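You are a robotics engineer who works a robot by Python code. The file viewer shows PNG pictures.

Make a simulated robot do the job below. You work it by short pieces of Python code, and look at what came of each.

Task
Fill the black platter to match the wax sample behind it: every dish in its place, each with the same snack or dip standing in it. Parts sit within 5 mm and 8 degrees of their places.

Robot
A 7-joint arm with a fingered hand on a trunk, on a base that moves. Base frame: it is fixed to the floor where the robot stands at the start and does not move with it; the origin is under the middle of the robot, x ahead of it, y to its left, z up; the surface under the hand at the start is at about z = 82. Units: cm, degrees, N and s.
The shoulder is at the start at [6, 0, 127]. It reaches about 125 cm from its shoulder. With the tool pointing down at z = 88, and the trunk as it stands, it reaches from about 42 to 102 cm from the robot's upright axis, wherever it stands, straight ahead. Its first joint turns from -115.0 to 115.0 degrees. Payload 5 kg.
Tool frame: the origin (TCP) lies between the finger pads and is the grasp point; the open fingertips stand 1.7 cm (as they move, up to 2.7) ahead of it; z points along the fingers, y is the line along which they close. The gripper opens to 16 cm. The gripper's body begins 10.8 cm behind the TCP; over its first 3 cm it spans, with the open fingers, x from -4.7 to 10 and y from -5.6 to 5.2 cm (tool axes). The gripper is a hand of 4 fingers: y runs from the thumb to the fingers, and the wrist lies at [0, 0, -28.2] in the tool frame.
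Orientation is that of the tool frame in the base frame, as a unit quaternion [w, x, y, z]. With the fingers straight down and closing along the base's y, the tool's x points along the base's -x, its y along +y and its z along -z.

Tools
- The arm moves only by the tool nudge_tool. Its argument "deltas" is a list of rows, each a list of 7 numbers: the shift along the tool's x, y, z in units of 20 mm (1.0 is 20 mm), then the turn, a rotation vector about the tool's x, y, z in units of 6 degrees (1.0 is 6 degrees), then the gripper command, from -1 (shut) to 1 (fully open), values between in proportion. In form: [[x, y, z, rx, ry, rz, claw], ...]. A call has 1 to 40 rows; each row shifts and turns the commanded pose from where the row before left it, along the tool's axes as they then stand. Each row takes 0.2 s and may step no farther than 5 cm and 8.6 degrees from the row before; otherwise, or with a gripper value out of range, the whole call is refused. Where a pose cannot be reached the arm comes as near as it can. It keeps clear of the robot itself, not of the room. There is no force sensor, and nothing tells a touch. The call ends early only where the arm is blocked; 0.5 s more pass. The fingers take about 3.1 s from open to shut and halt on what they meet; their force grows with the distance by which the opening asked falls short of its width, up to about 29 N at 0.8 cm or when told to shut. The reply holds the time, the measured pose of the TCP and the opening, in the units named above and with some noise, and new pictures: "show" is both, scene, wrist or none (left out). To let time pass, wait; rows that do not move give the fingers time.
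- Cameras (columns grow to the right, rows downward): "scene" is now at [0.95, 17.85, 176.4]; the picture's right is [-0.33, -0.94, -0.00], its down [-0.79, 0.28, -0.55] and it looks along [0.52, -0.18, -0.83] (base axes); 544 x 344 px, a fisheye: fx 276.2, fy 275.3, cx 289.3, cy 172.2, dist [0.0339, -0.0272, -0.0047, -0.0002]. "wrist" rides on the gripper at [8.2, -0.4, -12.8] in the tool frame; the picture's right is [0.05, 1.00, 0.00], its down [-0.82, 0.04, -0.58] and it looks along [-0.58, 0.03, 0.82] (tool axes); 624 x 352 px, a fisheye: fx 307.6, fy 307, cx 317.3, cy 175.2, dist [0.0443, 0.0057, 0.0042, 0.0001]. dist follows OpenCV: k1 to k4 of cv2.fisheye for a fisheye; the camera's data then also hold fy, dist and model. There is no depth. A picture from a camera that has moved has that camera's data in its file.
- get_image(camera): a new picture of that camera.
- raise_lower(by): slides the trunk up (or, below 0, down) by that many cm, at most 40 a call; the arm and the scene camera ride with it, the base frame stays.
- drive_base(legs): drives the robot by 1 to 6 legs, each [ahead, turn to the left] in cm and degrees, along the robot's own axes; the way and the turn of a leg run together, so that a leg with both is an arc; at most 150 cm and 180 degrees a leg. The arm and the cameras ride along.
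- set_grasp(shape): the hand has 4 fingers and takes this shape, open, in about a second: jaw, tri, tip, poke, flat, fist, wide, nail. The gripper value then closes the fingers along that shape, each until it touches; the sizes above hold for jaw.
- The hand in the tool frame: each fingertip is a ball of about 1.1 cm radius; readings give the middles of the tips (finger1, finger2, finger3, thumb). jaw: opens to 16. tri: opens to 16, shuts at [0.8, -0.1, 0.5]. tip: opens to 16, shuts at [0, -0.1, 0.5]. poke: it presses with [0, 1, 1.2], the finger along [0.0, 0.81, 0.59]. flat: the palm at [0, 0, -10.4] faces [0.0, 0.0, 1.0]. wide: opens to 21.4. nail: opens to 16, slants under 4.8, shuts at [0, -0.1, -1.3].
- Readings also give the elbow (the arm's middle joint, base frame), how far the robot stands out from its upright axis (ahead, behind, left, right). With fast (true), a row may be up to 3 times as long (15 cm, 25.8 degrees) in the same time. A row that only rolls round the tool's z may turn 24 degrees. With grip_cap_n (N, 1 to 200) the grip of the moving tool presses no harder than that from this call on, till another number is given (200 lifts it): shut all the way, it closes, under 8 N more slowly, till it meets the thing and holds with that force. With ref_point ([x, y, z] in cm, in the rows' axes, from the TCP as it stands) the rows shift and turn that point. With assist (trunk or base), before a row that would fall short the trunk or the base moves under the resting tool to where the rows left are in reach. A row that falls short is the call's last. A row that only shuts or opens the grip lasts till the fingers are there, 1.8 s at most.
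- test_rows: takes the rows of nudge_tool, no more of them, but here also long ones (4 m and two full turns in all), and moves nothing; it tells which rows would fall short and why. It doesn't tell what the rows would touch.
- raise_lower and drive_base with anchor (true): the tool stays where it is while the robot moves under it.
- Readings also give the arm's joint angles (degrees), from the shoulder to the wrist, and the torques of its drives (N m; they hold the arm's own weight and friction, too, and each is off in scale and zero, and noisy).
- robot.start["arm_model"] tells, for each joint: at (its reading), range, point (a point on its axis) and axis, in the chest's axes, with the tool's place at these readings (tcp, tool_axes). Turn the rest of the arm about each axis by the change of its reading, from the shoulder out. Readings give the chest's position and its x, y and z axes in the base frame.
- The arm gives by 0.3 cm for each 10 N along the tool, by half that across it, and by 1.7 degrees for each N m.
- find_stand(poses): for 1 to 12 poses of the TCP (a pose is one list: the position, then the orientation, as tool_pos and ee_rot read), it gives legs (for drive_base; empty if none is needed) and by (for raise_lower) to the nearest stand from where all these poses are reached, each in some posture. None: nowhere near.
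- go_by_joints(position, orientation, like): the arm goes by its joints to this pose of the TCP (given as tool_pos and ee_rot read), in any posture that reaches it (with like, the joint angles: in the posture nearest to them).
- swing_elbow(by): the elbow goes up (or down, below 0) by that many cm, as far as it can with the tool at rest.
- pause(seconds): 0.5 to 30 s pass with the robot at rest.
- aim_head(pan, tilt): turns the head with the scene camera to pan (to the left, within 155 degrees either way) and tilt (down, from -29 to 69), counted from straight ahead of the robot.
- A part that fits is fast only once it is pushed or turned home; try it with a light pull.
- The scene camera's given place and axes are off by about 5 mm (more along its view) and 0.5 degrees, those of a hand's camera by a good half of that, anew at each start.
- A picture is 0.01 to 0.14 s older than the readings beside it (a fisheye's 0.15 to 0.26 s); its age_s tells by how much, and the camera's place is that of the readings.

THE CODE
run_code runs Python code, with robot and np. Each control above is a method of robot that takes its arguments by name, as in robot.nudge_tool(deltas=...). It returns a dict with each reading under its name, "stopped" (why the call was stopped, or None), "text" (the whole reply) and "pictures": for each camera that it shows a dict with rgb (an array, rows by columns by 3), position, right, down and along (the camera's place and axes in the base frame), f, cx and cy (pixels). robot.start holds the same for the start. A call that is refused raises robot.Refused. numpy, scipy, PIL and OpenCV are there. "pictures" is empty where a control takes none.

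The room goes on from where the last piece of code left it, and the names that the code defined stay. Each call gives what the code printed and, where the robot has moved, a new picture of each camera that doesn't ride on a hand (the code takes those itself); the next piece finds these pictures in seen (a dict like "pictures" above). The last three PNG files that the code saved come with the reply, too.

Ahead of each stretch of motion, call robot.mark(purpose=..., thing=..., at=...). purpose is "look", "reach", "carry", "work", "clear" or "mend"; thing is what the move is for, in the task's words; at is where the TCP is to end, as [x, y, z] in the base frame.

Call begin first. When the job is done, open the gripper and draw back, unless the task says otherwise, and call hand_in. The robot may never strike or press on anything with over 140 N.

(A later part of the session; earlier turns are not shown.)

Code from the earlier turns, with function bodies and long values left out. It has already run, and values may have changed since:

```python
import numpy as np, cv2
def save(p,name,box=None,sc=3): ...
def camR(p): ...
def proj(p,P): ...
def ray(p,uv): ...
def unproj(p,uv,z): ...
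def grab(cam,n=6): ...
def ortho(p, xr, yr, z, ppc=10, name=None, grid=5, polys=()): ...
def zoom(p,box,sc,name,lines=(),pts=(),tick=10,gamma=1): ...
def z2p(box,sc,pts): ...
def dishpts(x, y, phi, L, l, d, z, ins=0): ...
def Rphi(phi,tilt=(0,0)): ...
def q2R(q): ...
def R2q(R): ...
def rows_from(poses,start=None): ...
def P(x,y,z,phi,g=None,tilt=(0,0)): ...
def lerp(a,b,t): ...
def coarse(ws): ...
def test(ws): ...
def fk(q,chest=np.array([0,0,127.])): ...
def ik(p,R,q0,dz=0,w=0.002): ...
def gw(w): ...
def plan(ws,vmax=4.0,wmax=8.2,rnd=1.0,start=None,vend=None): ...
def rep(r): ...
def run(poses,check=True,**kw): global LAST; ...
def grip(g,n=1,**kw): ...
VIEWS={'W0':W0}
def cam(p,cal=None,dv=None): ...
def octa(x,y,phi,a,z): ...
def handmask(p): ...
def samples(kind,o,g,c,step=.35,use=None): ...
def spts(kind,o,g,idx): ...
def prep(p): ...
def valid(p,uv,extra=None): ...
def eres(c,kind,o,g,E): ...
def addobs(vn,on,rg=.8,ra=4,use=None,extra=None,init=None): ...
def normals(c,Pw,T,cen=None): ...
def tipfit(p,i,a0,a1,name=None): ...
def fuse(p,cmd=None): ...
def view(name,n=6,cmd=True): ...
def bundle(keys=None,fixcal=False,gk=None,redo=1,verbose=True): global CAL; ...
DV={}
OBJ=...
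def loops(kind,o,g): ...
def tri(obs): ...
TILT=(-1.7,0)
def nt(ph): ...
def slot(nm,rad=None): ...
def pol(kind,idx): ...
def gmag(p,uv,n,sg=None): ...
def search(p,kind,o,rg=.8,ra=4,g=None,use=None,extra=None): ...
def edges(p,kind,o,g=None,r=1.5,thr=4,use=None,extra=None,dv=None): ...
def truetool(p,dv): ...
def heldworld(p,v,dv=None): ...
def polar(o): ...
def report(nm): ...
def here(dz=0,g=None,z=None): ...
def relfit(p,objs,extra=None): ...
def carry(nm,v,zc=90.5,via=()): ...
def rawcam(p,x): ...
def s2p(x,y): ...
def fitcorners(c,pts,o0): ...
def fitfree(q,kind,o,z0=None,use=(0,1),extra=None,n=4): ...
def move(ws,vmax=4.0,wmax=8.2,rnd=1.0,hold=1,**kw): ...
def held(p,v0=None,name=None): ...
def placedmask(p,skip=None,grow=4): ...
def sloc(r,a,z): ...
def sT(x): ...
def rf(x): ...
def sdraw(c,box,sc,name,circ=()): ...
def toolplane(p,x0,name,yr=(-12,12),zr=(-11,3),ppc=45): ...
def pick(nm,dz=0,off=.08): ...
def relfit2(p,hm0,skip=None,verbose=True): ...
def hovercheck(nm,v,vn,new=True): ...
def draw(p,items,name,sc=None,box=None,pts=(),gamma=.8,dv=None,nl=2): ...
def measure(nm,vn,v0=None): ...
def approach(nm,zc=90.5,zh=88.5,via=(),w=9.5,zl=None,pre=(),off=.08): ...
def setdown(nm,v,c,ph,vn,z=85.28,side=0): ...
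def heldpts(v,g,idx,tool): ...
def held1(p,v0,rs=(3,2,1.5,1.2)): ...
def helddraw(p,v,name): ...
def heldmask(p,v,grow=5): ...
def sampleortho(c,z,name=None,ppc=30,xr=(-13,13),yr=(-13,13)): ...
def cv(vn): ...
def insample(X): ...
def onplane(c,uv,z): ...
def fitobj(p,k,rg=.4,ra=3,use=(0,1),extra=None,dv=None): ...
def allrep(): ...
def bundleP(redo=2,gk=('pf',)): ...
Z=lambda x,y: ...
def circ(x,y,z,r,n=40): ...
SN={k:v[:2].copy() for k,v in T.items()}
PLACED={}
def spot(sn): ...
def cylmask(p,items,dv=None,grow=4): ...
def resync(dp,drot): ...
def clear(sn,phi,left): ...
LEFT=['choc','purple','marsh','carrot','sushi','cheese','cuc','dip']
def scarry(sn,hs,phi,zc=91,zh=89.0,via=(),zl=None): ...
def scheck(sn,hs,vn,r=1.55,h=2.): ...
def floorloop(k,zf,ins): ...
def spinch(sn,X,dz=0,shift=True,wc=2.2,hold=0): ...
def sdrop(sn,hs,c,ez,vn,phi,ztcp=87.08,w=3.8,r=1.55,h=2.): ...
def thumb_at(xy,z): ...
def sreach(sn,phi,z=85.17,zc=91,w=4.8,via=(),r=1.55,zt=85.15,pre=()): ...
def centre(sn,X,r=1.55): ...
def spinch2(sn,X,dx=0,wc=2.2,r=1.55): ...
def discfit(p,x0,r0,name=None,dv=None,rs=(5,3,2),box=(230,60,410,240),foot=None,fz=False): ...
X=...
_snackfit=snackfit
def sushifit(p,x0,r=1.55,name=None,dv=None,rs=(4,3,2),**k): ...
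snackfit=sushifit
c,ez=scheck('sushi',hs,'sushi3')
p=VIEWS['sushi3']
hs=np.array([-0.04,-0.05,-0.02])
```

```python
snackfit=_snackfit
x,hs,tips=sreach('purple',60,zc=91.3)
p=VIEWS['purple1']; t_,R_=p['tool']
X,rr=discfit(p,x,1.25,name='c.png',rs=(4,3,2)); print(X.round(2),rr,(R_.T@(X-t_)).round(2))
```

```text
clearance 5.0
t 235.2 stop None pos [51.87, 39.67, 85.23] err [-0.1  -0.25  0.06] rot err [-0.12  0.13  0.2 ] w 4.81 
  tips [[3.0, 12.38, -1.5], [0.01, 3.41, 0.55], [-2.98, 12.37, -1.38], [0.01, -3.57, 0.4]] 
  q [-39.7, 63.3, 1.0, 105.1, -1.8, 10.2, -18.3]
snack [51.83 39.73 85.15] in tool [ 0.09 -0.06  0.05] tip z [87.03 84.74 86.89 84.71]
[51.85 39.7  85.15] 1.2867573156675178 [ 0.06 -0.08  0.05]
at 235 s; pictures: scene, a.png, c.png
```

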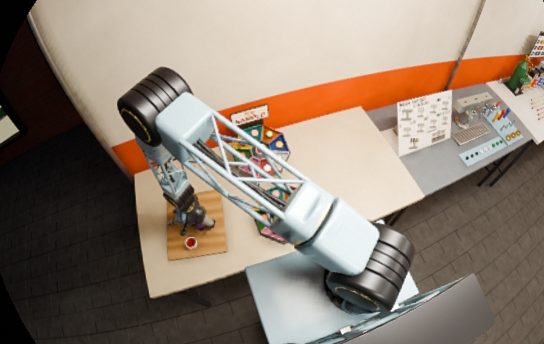

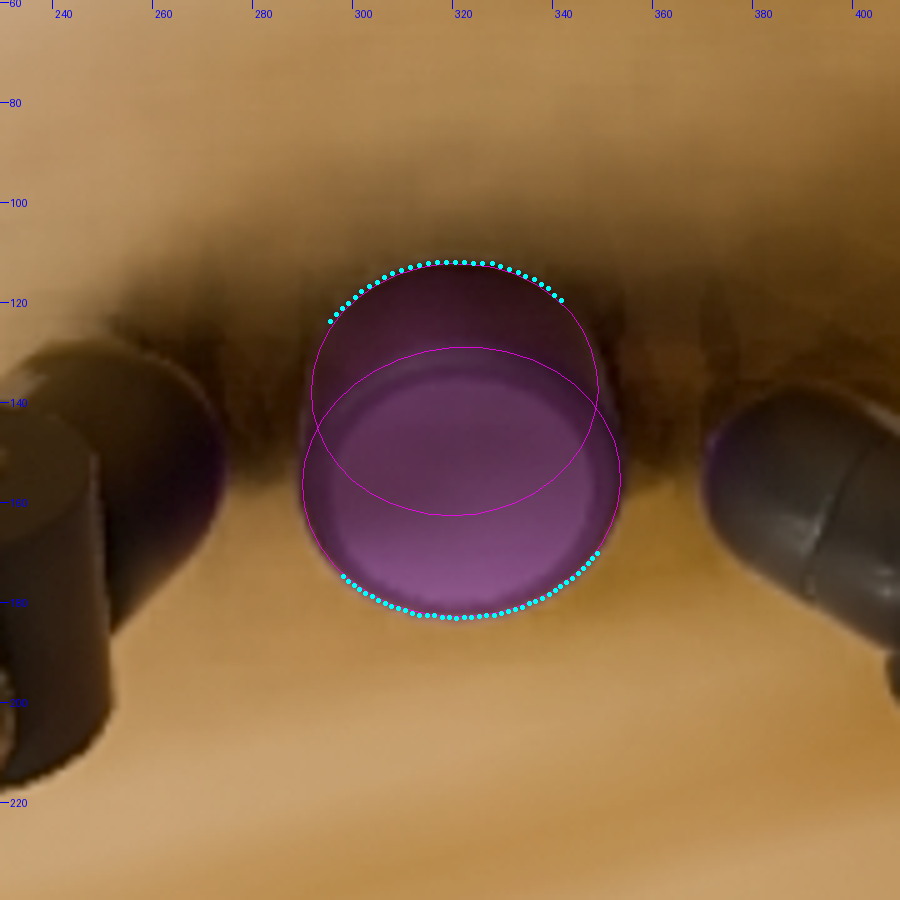

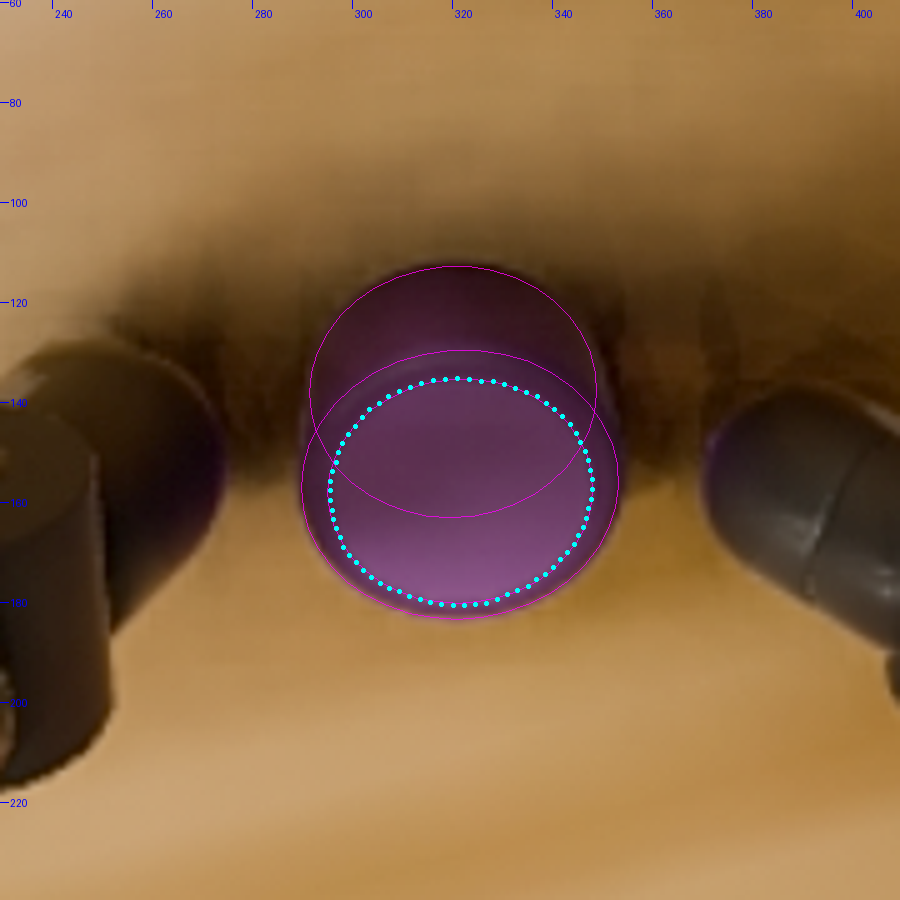

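```python
hs=spinch2('purple',X,0.07)
p=VIEWS['purple2']; t_,R_=p['tool']
X,rr=discfit(p,X,1.287,rs=(4,3,2)); print(X.round(2),rr,(R_.T@(X-t_)).round(2))
```

```text
t 236.9 stop None pos [51.94, 39.74, 85.16] err [ 0.03 -0.22 -0.01] rot err [-0.12  0.13  0.2 ] w 2.9 
  tips [[3.02, 10.05, 0.23], [-0.05, 2.21, 0.61], [-2.98, 10.59, -0.03], [0.04, -2.68, 0.36]] 
  q [-39.7, 63.3, 1.0, 105.2, -1.8, 10.0, -18.2]
seat [ 0.03 -0.04 -0.05] tip z [85.15 84.55 85.41 84.67]
[51.95 39.63 85.15] 1.384912066616108 [-0.11 -0.1  -0.05]
at 237 s; pictures: scene, c.png
```

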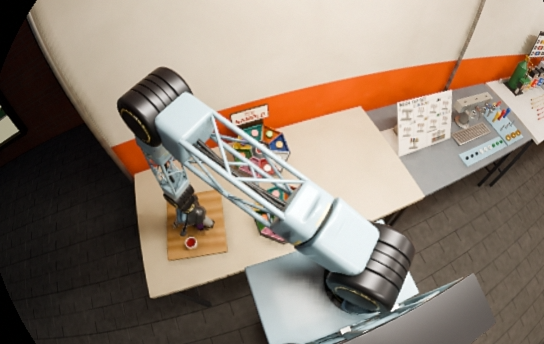

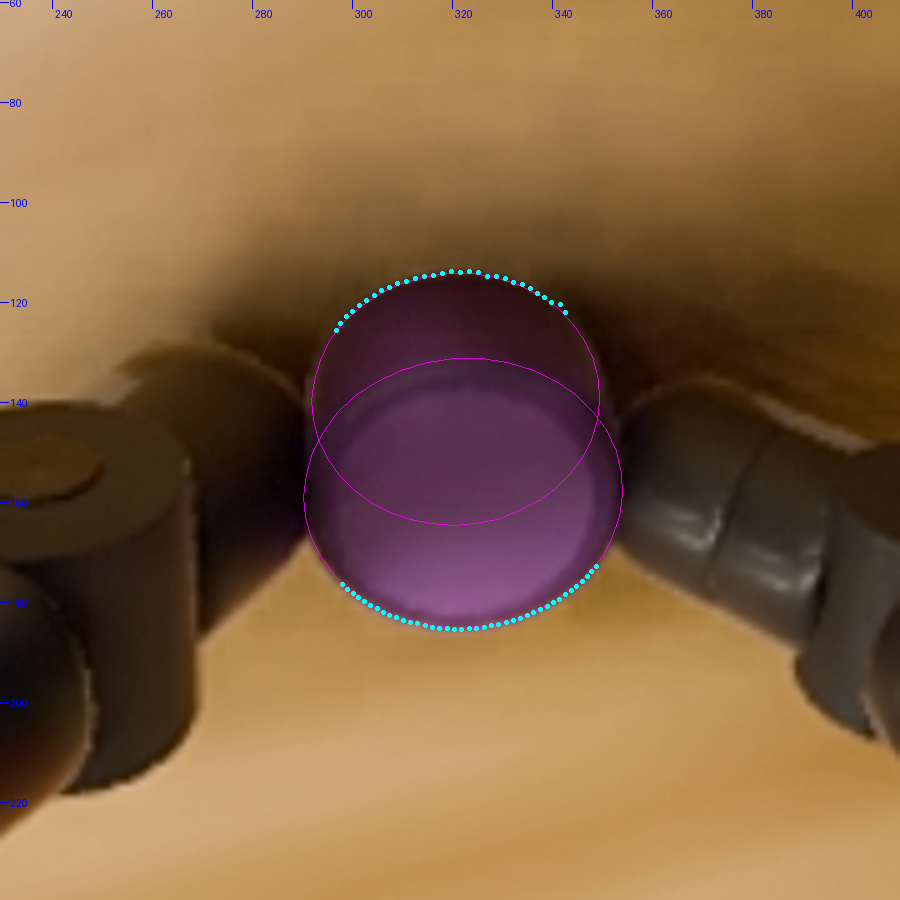

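```python
scarry('purple',hs,47); c,ez=scheck('purple',hs,'purple3'); print(ez)
p=VIEWS['purple3']; draw(p,[OBJ['plat']]+[OBJ[k] for k in OBJ if k.endswith('P')],'b.png',box=(0,0,624,352),gamma=.6,dv=DV['purple3'],sc=2.3)
```

```text
t 239.8 stop None pos [53.29, 10.66, 88.97] err [-0.08 -0.04 -0.03] rot err [-0.07  0.08  0.29] w 2.89 
  tips [[3.0, 9.49, 0.42], [-0.05, 2.21, 0.61], [-2.98, 10.59, -0.03], [0.04, -2.68, 0.36]] 
  q [-11.6, 56.2, 0.6, 124.2, -9.1, -1.6, -26.2]
seat [ 0.03 -0.04 -0.05] -> [-0.   -0.08 -0.05]
dv [-0.21 -0.14  0.22 -0.15  0.02 -0.03] [623, 340, 645, 630, 350] {'plat': (23, 0.36), 'blueP': (77, 0.18), 'greenP': (86, 0.13), 'tealP': (82, 0.5), 'yellowP': (34, 0.93), 'pinkP': (41, 0.12), 'redP': (101, 0.23), 'orangeP': (34, 0.73), 'whiteP': (129, 0.19), 'ctrP': (105, 0.2)}
off [-0.1  -0.17] tcp z 88.96 read 88.97 cmd 89.0
-0.06876882184793942
at 240 s; pictures: scene, c.png, b.png
```

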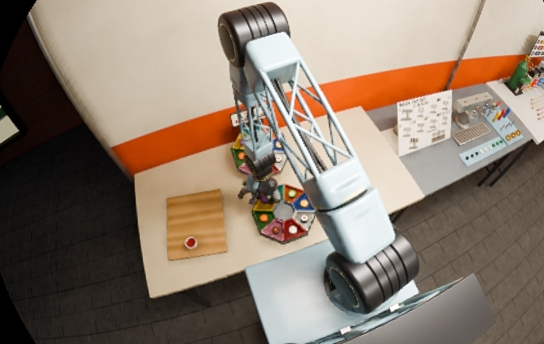

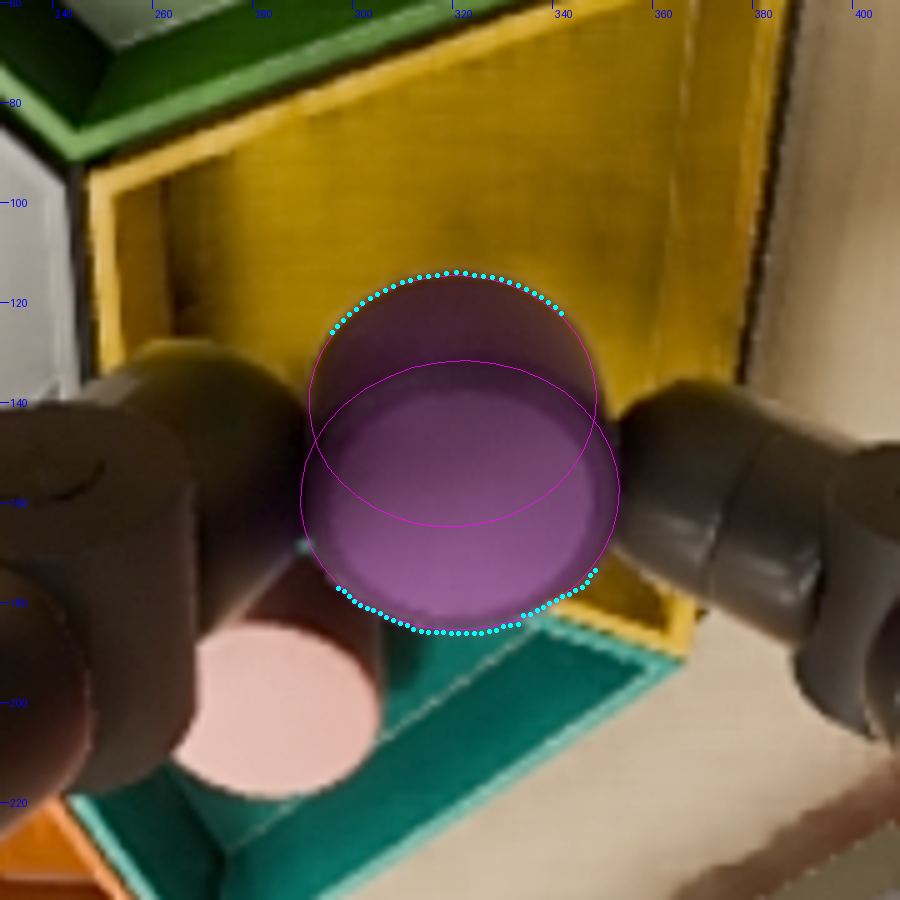

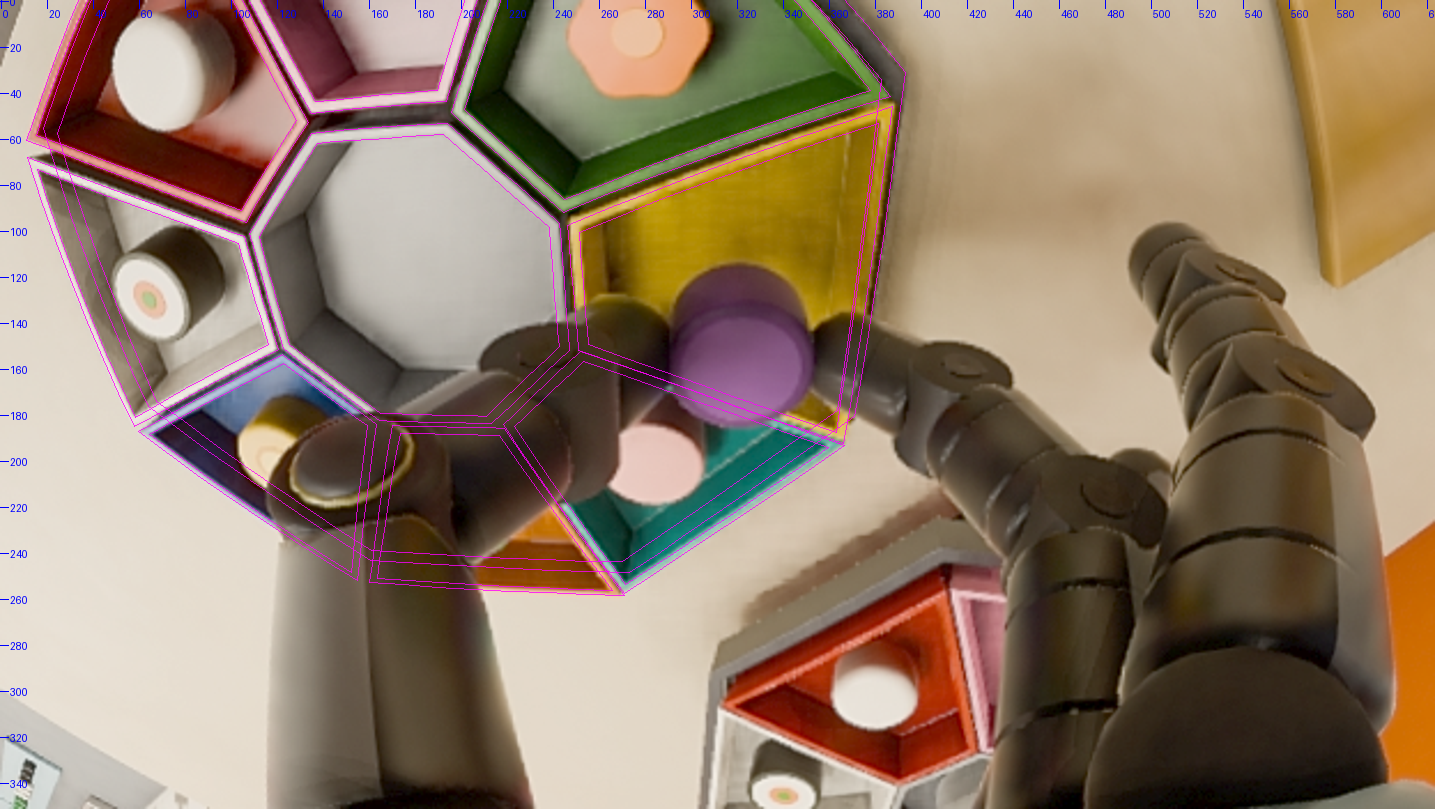

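```python
sdrop('purple',hs,c,np.clip(ez,-.05,.05),'purple4',47,ztcp=87.15,w=3.7)
```

```text
t 241.1 stop None pos [53.37, 10.86, 87.36] err [-0.1   0.    0.16] rot err [0.19 0.1  0.29] w 2.89 
  tips [[3.0, 9.49, 0.42], [-0.05, 2.21, 0.61], [-2.98, 10.59, -0.03], [0.04, -2.68, 0.36]] 
  q [-11.4, 58.3, 0.8, 123.2, -9.3, -3.0, -26.3]
dv [-0.31 -0.02  0.34 -0.16 -0.02  0.11] [624, 559, 636, 606, 410] {'plat': (21, 0.72), 'blueP': (69, 0.22), 'greenP': (87, 0.25), 'tealP': (106, 0.29), 'yellowP': (40, 0.94), 'pinkP': (46, 0.18), 'redP': (93, 0.2), 'orangeP': (32, 0.62), 'whiteP': (127, 0.22), 'ctrP': (95, 0.22)}
before opening off [-0.03 -0.01] z 87.26
t 242.6 stop None pos [53.37, 10.86, 87.36] err [-0.1   0.    0.16] rot err [0.19 0.1  0.29] w 3.67 
  tips [[3.0, 12.26, -1.17], [0.02, 2.87, 0.64], [-2.97, 12.03, -1.21], [0.08, -3.16, 0.41]] 
  q [-11.4, 58.3, 0.8, 123.2, -9.3, -3.0, -26.3]
dv [-0.33 -0.02  0.35 -0.14 -0.04  0.12] [625, 564, 653, 601, 427] {'plat': (18, 0.62), 'blueP': (72, 0.23), 'greenP': (89, 0.24), 'tealP': (113, 0.25), 'yellowP': (55, 1.0), 'pinkP': (47, 0.17), 'redP': (91, 0.19), 'orangeP': (31, 0.42), 'whiteP': (126, 0.23), 'ctrP': (90, 0.25)}
purple off [ 0.14 -0.21] 0.25
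at 243 s; pictures: scene, a.png, b.png
```

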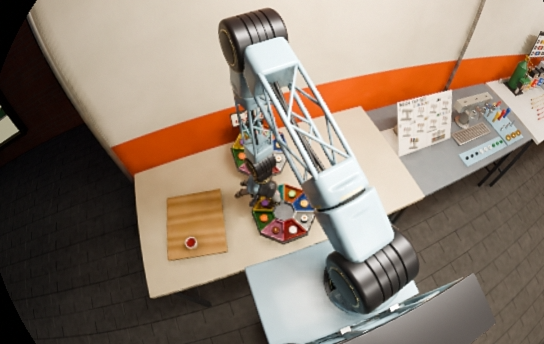

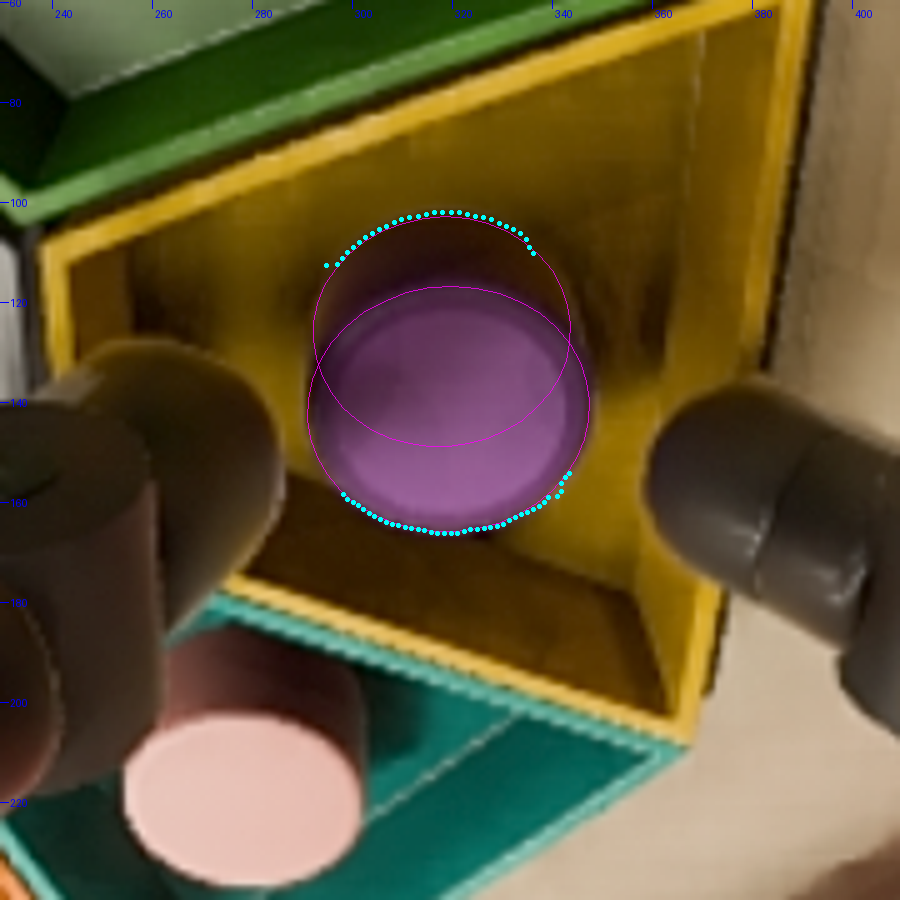

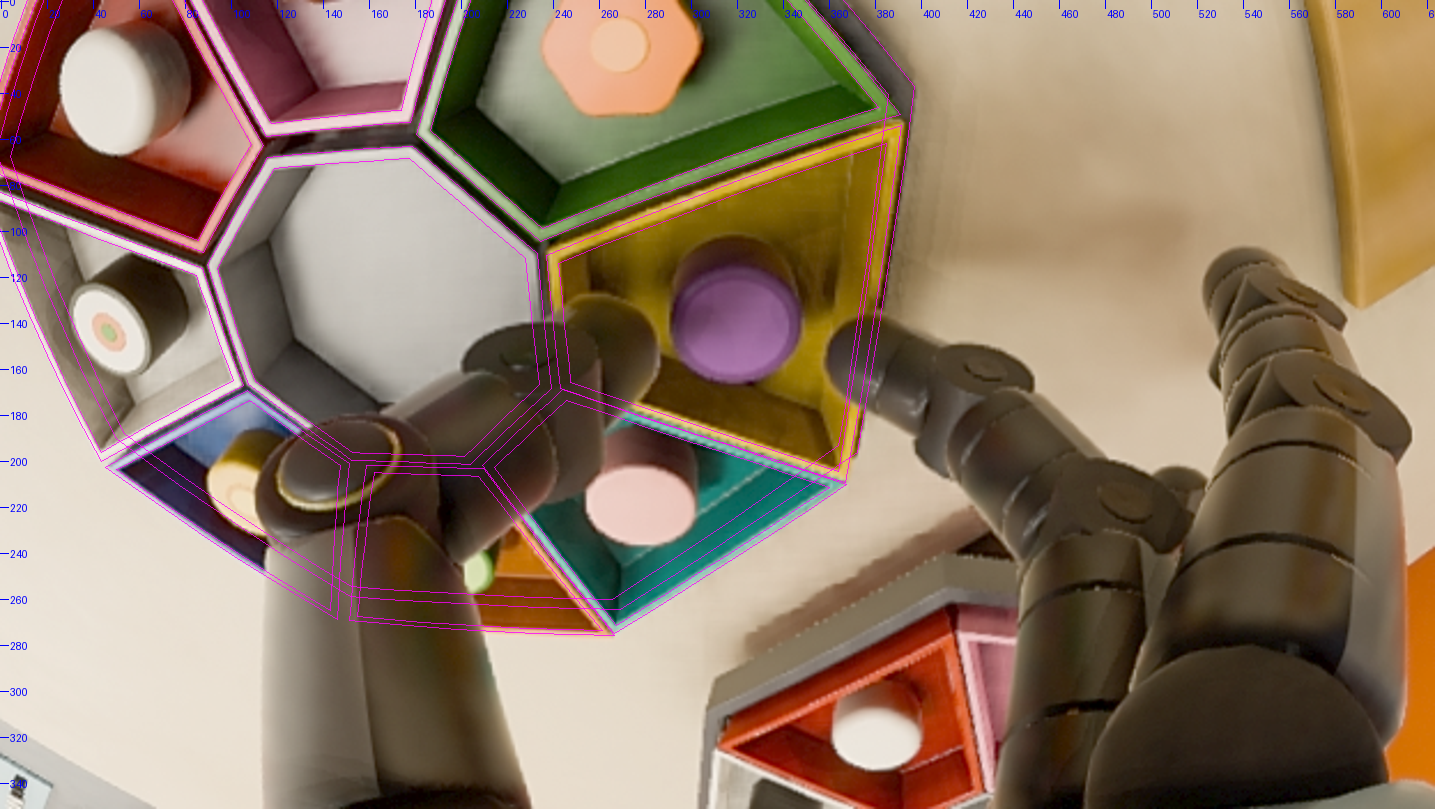

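```python
phi=40; n,t=nt(phi); gp=SN['dip']+.06*n
robot.mark(purpose='reach',thing='dip',at=[*gp,86.5])
move([here(z=90.3),P(*gp,92,phi,gw(6.6),TILT),P(*gp,86.5,phi,gw(6.6),TILT)],rnd=1.4,vmax=3.6,hold=2)
p=view('dip1',4,cmd=False); t_,R_=p['tool']; c=cam(p,None,None)
zoom(p,(220,50,420,250),4.5,'a.png',[proj(c,circ(*SN['dip'],86.4,2.4)),proj(c,circ(*SN['dip'],83.15,2.2))],None,tick=20,gamma=.75)
print((t_+p['tips']@R_.T).round(2))
```

```text
t 246.2 stop None pos [45.0, 44.49, 86.5] err [-0.18 -0.23  0.  ] rot err [-0.08 -0.06  0.3 ] w 6.52 
  tips [[2.94, 12.48, -1.47], [0.04, 4.28, 0.59], [-3.03, 12.54, -1.47], [0.04, -4.58, 0.38]] 
  q [-50.6, 61.3, -2.1, 108.4, 10.6, 8.8, -1.1]
Traceback (most recent call last):
  File "code110", line 5, in <module>
    zoom(p,(220,50,420,250),4.5,'a.png',[proj(c,circ(*SN['dip'],86.4,2.4)),proj(c,circ(*SN['dip'],83.15,2.2))],None,tick=20,gamma=.75)
    ~~~~^^^^^^^^^^^^^^^^^^^^^^^^^^^^^^^^^^^^^^^^^^^^^^^^^^^^^^^^^^^^^^^^^^^^^^^^^^^^^^^^^^^^^^^^^^^^^^^^^^^^^^^^^^^^^^^^^^^^^^^^^^^^^^
  File "code3", line 13, in zoom
    for q in pts:
             ^^^
TypeError: 'NoneType' object is not iterable
at 246 s; pictures: scene
```

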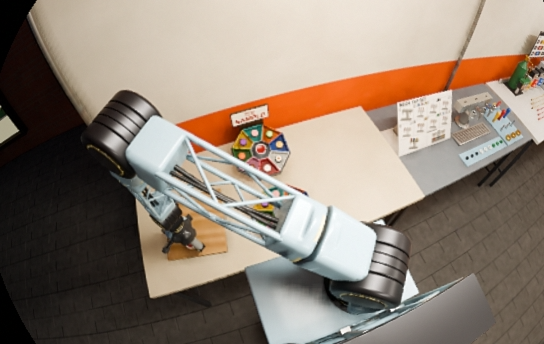

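```python
zoom(p,(220,50,420,250),4.5,'a.png',[proj(c,circ(*SN['dip'],86.4,2.4)),proj(c,circ(*SN['dip'],83.15,2.2))],[],tick=20,gamma=.75)
print((t_+p['tips']@R_.T).round(2))
```

```text
[[52.63 54.75 88.27]
 [48.3  47.27 85.97]
 [56.54 50.23 88.27]
 [41.54 41.54 85.93]]
at 246 s; pictures: a.png
```

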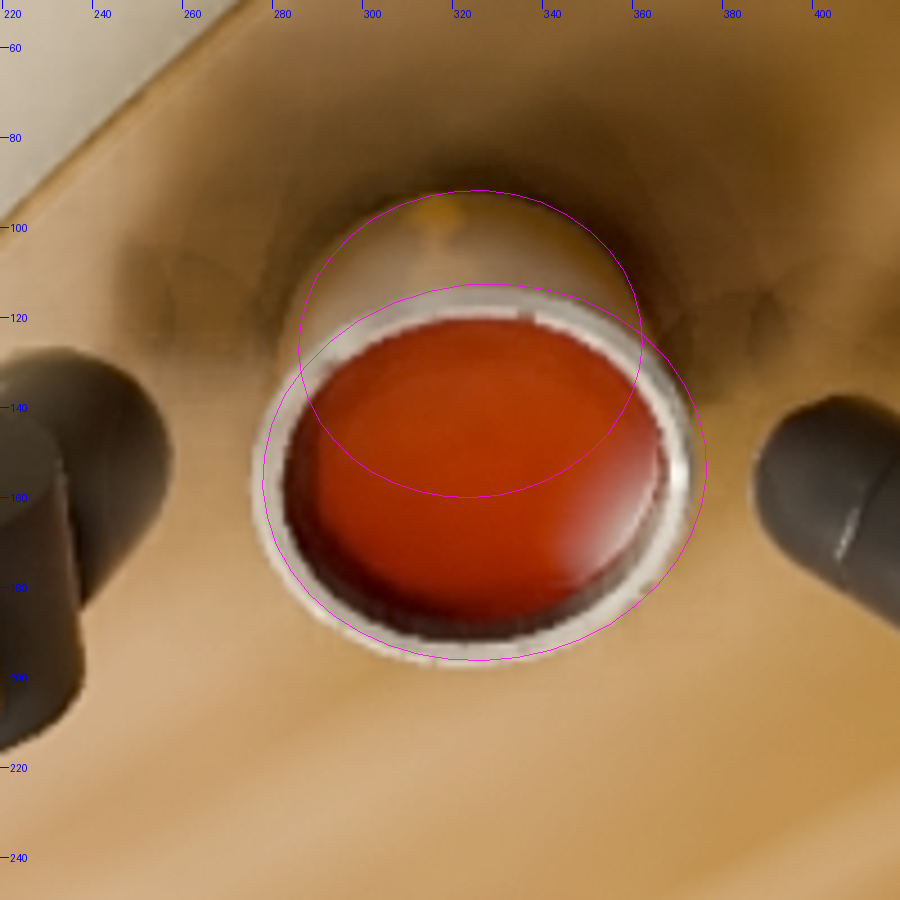

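```python
for zt in (86.2,86.3,86.4,86.5):
    X,rr=discfit(p,np.r_[SN['dip']+[-.05,-.15],zt],2.05,rs=(4,3,2)); X2,r2=discfit(p,X,2.4,rs=(2.5,2)); print(zt,X.round(2),round(rr,3),X2.round(2),round(r2,3),(R_.T@(X-t_)).round(2),(R_.T@(X2-t_)).round(2))
X,rr=discfit(p,np.r_[SN['dip']+[-.05,-.15],86.4],2.05,rs=(4,3,2)); X2,r2=discfit(p,X,2.4,rs=(2.5,2))
zoom(p,(220,50,420,250),4.5,'a.png',[proj(c,circ(*X,rr)),proj(c,circ(*X2,r2)),proj(c,circ(*X2[:2],83.15,2.3))],[],tick=20,gamma=.75)
for vn,pp in VIEWS.items():
    if 'tool' not in pp: continue
    try: cc=cam(pp,None,None)
    except Exception as e: continue
    d=np.r_[SN['dip'],86.4]-cc['position']; 
    if d@cc['along']<=0: continue
    uv=proj(cc,np.array([[*SN['dip'],86.4]]))[0]
    if 30<uv[0]<594 and 30<uv[1]<322 and np.linalg.norm(d)<32: print(vn,uv.round(),np.linalg.norm(d).round(1))
```

```text
86.2 [45.19 44.49 86.2 ] 2.119 [45.19 44.47 86.2 ] 2.464 [-0.07  0.11  0.24] [-0.08  0.11  0.24]
86.3 [45.14 44.53 86.3 ] 2.102 [45.14 44.52 86.3 ] 2.444 [-0.    0.11  0.14] [-0.02  0.1   0.14]
86.4 [45.09 44.57 86.4 ] 2.085 [45.09 44.56 86.4 ] 2.426 [0.06 0.1  0.04] [0.05 0.09 0.04]
86.5 [45.04 44.61 86.5 ] 2.069 [45.05 44.6  86.5 ] 2.407 [ 0.12  0.09 -0.06] [ 0.11  0.09 -0.06]
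pk0 [376. 196.] 22.0
pk1 [376. 196.] 22.0
pk2 [390. 253.] 18.4
pk3 [390. 254.] 18.4
choc1 [422. 281.] 21.8
choc2 [418. 280.] 21.3
dip1 [328. 158.] 14.9
at 246 s; pictures: a.png
```

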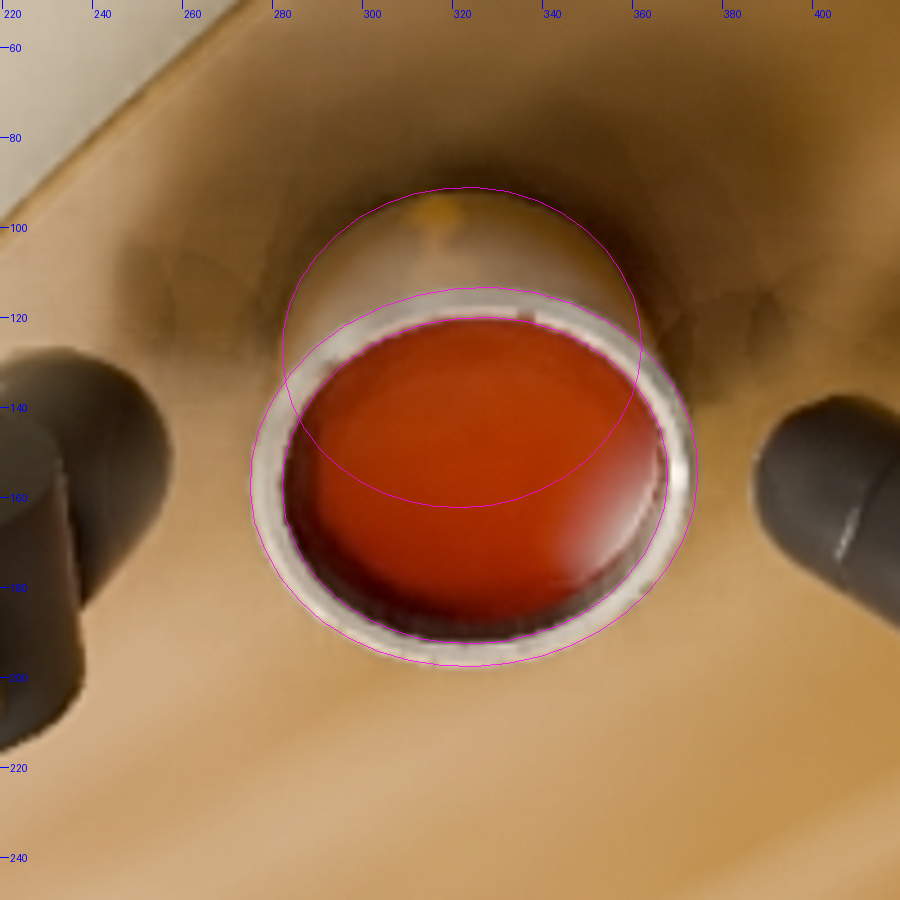

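```python
r_=run([here(g=gw(3.9))],check=False,grip_cap_n=8)
p=view('dip2',4,cmd=False); t_,R_=p['tool']; c=cam(p,None,None)
X,rr=discfit(p,X,2.085,rs=(4,3,2)); hs=R_.T@(X-t_); print(X.round(2),rr,hs.round(2),(t_+p['tips']@R_.T)[:,2].round(2))
zoom(p,(220,50,420,250),4.5,'a.png',[proj(c,circ(*X,rr)),proj(c,circ(*X,2.42))],[],tick=20,gamma=.75)
```

```text
t 247.7 stop None pos [45.01, 44.52, 86.46] err [-0.17 -0.2  -0.04] rot err [-0.08 -0.06  0.3 ] w 4.38 
  tips [[3.04, 11.55, -0.69], [0.01, 3.22, 0.61], [-2.93, 11.42, -0.64], [0.06, -3.33, 0.37]] 
  q [-50.6, 61.3, -2.1, 108.3, 10.6, 8.8, -1.1]
[45.02 44.56 86.4 ] 2.0860793505107766 [ 0.07  0.02 -0.  ] [87.41 85.88 87.36 85.93]
at 248 s; pictures: scene, a.png
```

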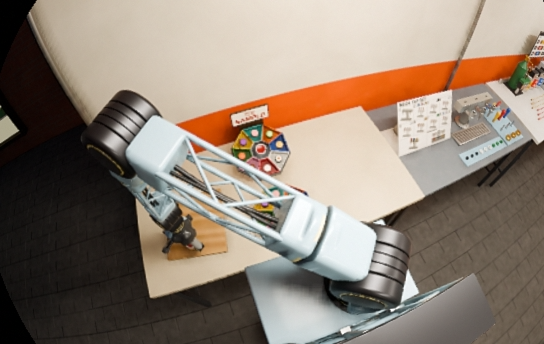

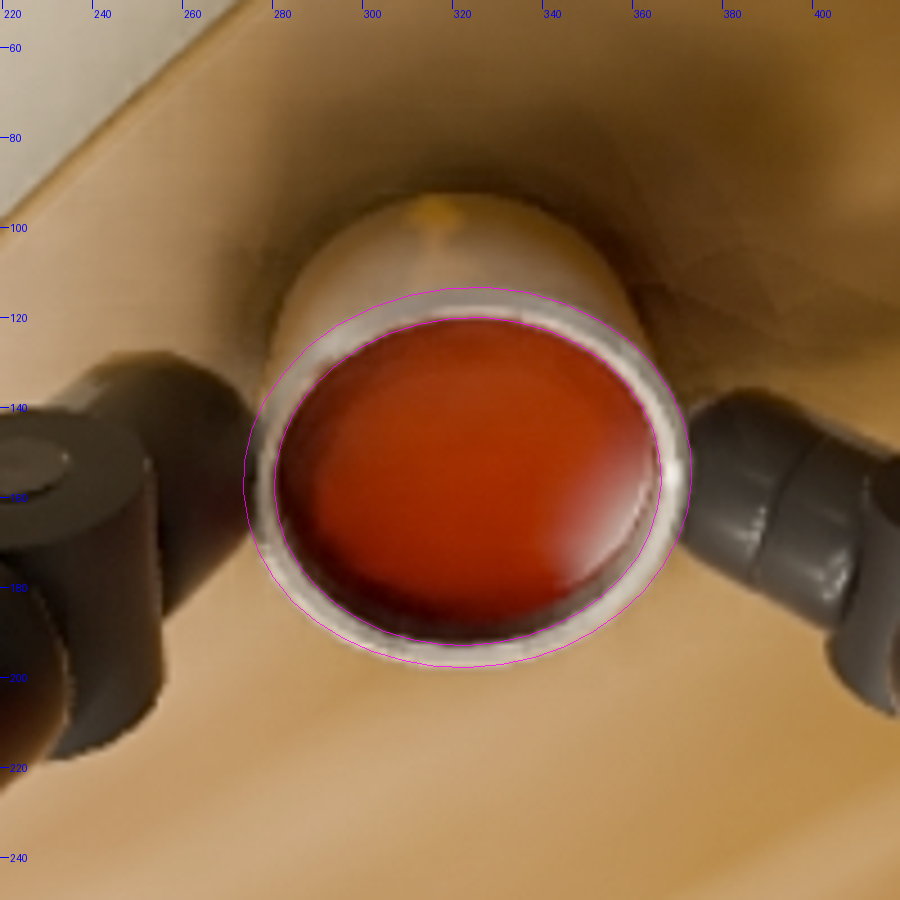

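```python
LEFT.remove('dip')
phi=25.3; R=Rphi(phi,TILT); tg=spot('dip')-(R@hs)[:2]
robot.mark(purpose='carry',thing='dip',at=[*tg,87.25])
move([here(z=90.5),P(*tg,92,phi,None,TILT),P(*tg,89.7,phi,None,TILT)],rnd=1.4,vmax=2.8,hold=2)
p=view('dip3',4,cmd=False); t_,R_=p['tool']; c=cam(p,None,None)
X,rr=discfit(p,t_+R_@hs,2.085,rs=(4,3,2)); print(rr,(R_.T@(X-t_)).round(2))
zoom(p,(220,50,420,250),4.5,'a.png',[proj(c,circ(*X,rr)),proj(c,circ(*X,2.42))],[],tick=20,gamma=.75)
c,ez=scheck('dip',hs,'dip3',r=2.45,h=3.3); print(ez)
p=VIEWS['dip3']; draw(p,[OBJ['plat']]+[OBJ[k] for k in OBJ if k.endswith('P')],'b.png',box=(0,0,624,352),gamma=.6,dv=DV['dip3'],sc=2.3)
```

```text
t 252.1 stop None pos [47.15, 4.08, 89.83] err [-0.09  0.06  0.13] rot err [ 0.07 -0.19  0.28] w 4.38 
  tips [[3.06, 9.49, 0.52], [0.01, 3.1, 0.6], [-3.03, 9.91, 0.27], [0.06, -3.33, 0.37]] 
  q [-5.0, 54.9, 0.0, 134.0, -3.6, -10.6, -17.0]
2.0867210524688207 [ 0.06  0.02 -0.  ]
seat [ 0.07  0.02 -0.  ] -> [ 0.07  0.02 -0.  ]
dv [-0.05 -0.14  0.4  -0.02  0.01  0.06] [544, 507, 535, 540, 441] {'blueP': (64, 0.27), 'greenP': (56, 0.86), 'tealP': (62, 0.54), 'yellowP': (133, 0.66), 'pinkP': (47, 0.28), 'redP': (117, 0.18), 'orangeP': (43, 0.41), 'whiteP': (58, 0.31), 'ctrP': (77, 0.32)}
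off [-0.12 -0.09] tcp z 89.69 read 89.83 cmd 89.7
0.00982104818119467
at 252 s; pictures: scene, a.png, b.png
```

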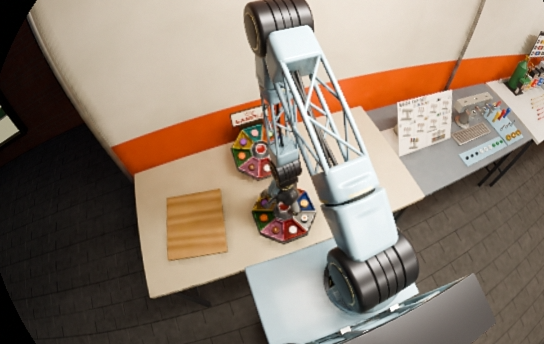

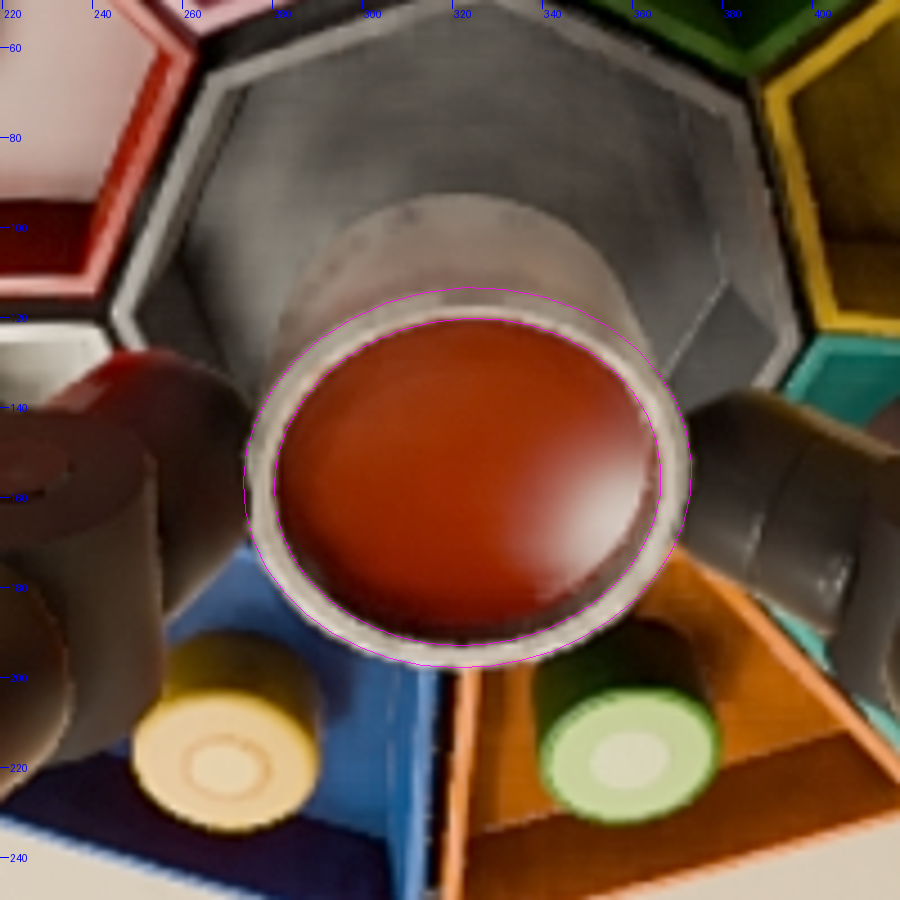

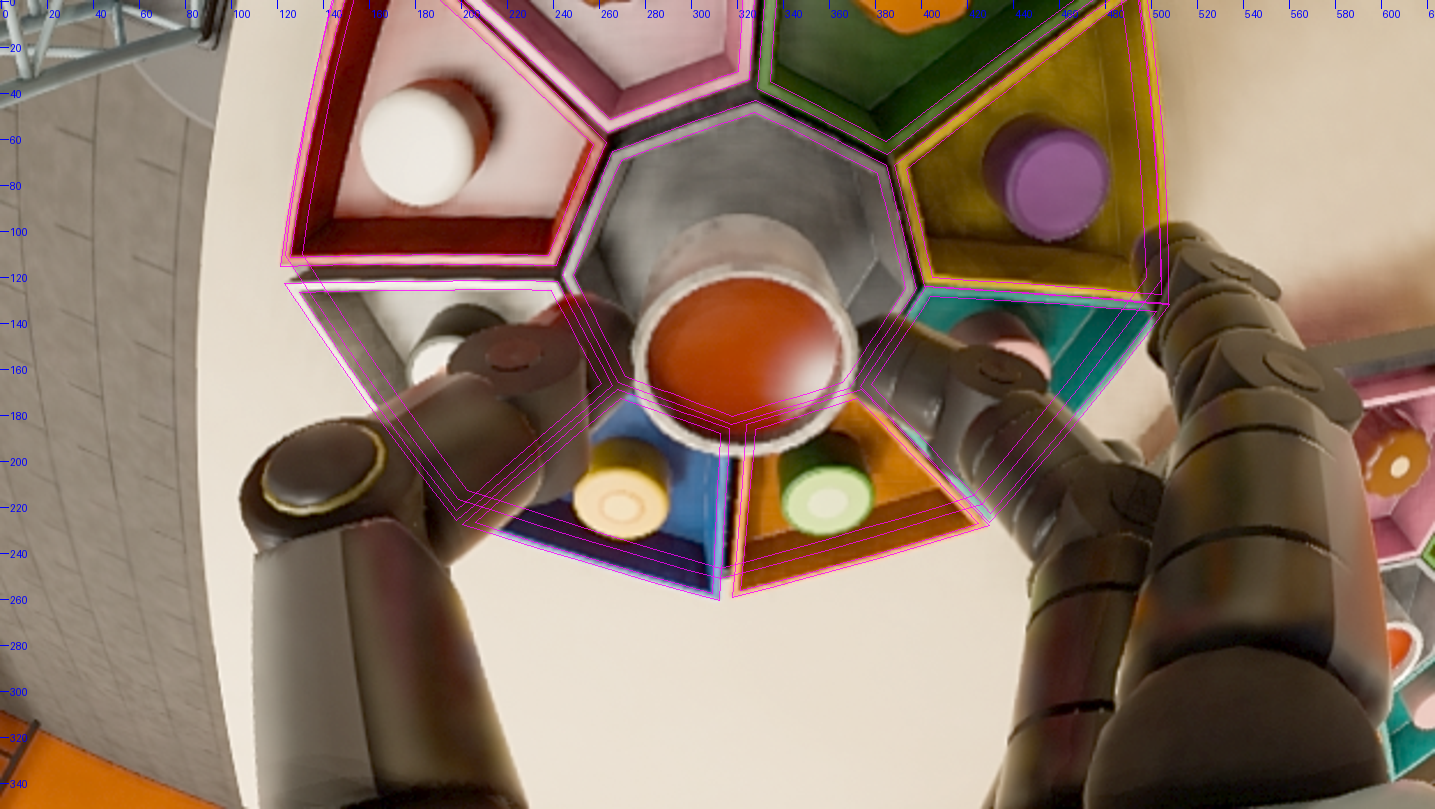

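```python
sdrop('dip',hs,c,np.clip(ez,-.05,.1),'dip4',25.3,ztcp=87.2,w=5.3,r=2.45,h=3.3)
p=VIEWS['dip4']; dv=DV['dip4']; cc=cam(p,None,dv)
for zt in (86.25,86.35):
    X,rr=discfit(p,np.r_[spot('dip'),zt],2.085,rs=(7,4,2),dv=dv); print(zt,rr,(X[:2]-spot('dip')).round(2))
zoom(p,(220,50,420,250),4.5,'a.png',[proj(cc,circ(*X,rr)),proj(cc,circ(*X,2.42)),proj(cc,circ(*X[:2],83.1,2.25))],[],tick=20,gamma=.75)
```

```text
t 253.6 stop None pos [47.47, 3.99, 87.32] err [ 0.12 -0.11  0.13] rot err [ 0.07 -0.19  0.28] w 4.38 
  tips [[3.06, 9.49, 0.52], [0.01, 3.1, 0.6], [-3.03, 9.91, 0.27], [0.06, -3.33, 0.37]] 
  q [-5.2, 58.2, -0.1, 132.2, -3.6, -12.2, -17.0]
dv [-0.17 -0.21  0.21 -0.12 -0.04 -0.04] [516, 385, 554, 347, 393] {'blueP': (95, 0.4), 'greenP': (61, 0.28), 'tealP': (49, 0.91), 'yellowP': (85, 1.16), 'pinkP': (50, 0.1), 'redP': (112, 0.16), 'orangeP': (88, 0.32), 'whiteP': (57, 0.41), 'ctrP': (89, 0.24)}
before opening off [ 0.02 -0.06] z 87.24
t 254.8 stop None pos [47.46, 4.0, 87.35] err [ 0.11 -0.1   0.16] rot err [ 0.07 -0.19  0.28] w 5.1 
  tips [[3.06, 9.49, 0.52], [-0.01, 3.61, 0.61], [-3.03, 9.91, 0.27], [0.05, -3.83, 0.39]] 
  q [-5.2, 58.2, -0.1, 132.2, -3.6, -12.2, -17.0]
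dv [-0.09 -0.23  0.38 -0.13 -0.03 -0.01] [547, 471, 567, 319, 404] {'blueP': (106, 0.21), 'greenP': (54, 0.91), 'tealP': (77, 0.36), 'yellowP': (125, 0.66), 'pinkP': (50, 0.32), 'redP': (118, 0.21), 'orangeP': (89, 0.41), 'whiteP': (58, 0.31), 'ctrP': (61, 0.32)}
86.25 2.103872709677433 [ 0.04 -0.31]
86.35 2.088202488899608 [ 0.01 -0.26]
at 255 s; pictures: scene, b.png, a.png
```

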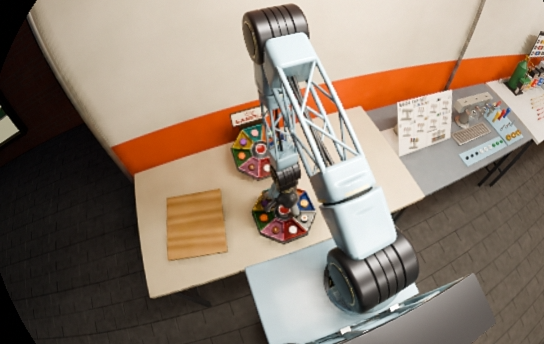

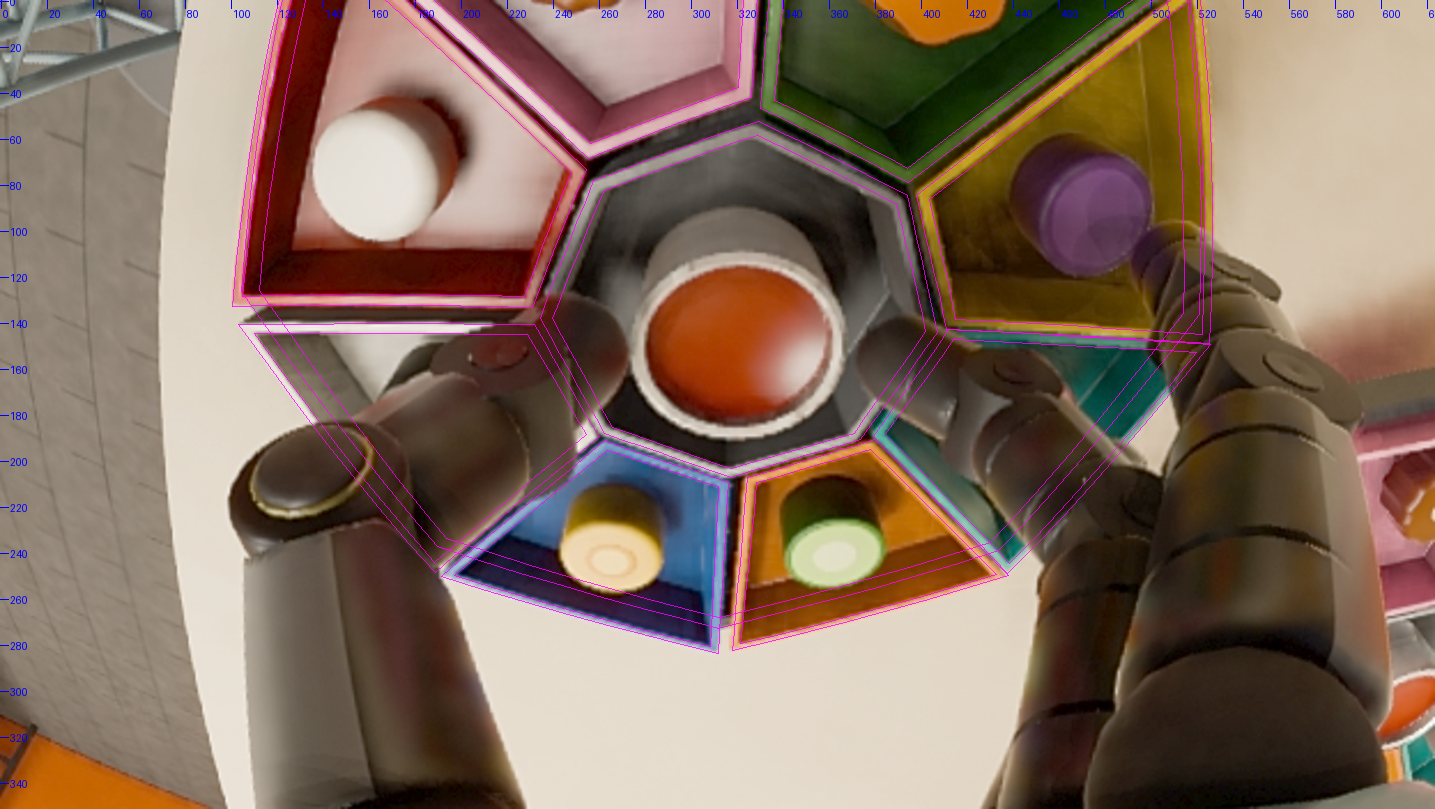

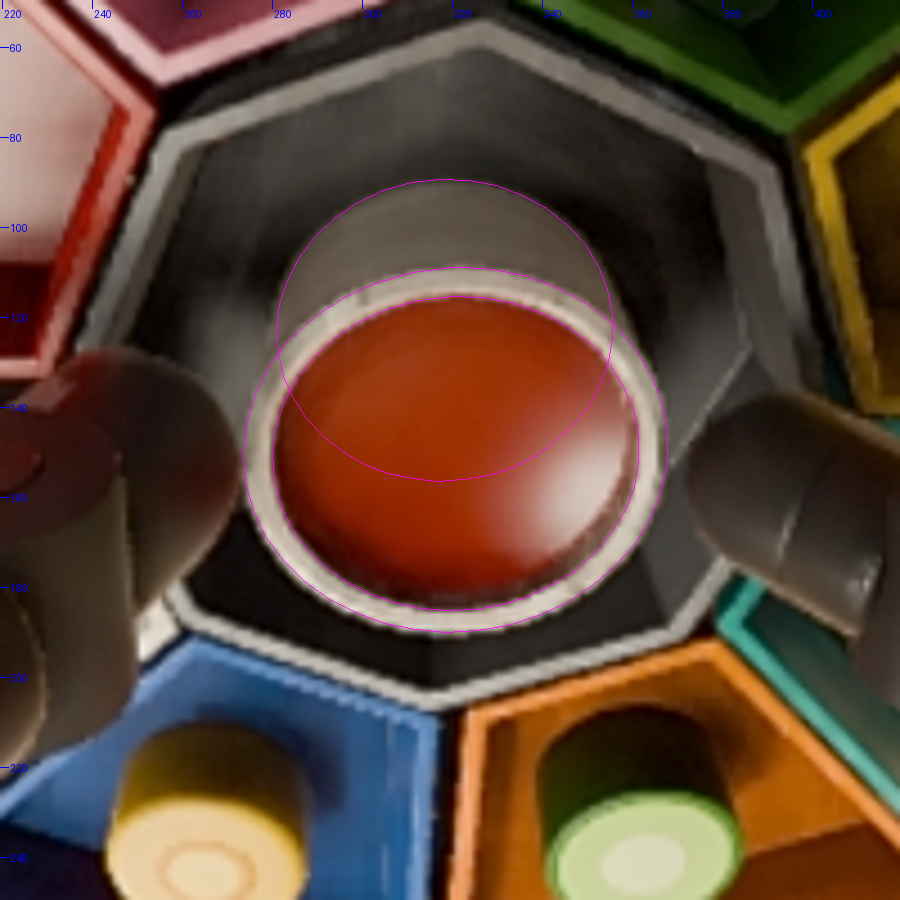

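```python
print(VIEWS['top1']['cmd'])
PLACED['dip']=X.copy()
robot.mark(purpose='clear',thing='dip',at=[46.5,12,96])
move([here(z=90.5),P(46.5,12,96,10,1.0,TILT)],rnd=1.4,vmax=2.5,hold=3)
p=view('fin1',8,cmd=False)
zoom(p,(0,0,624,352),2.5,'a.png',[],[],tick=20,gamma=.7)
```

```text
{'p': array([46.5, 12. , 95. ]), 'phi': 10.796504041959084, 'tilt': array([0., 0.]), 'g': 1.0}
t 257.5 stop None pos [46.48, 12.04, 96.0] err [-0.02  0.04  0.  ] rot err [ 0.18 -0.07  0.23] w 16.04 
  tips [[2.95, 12.52, -1.47], [-0.02, 8.97, 0.69], [-3.08, 11.83, -0.91], [-0.02, -9.34, 0.37]] 
  q [-15.5, 46.2, 1.1, 136.4, 10.6, -4.4, -4.5]
at 257 s; pictures: scene, a.png
```

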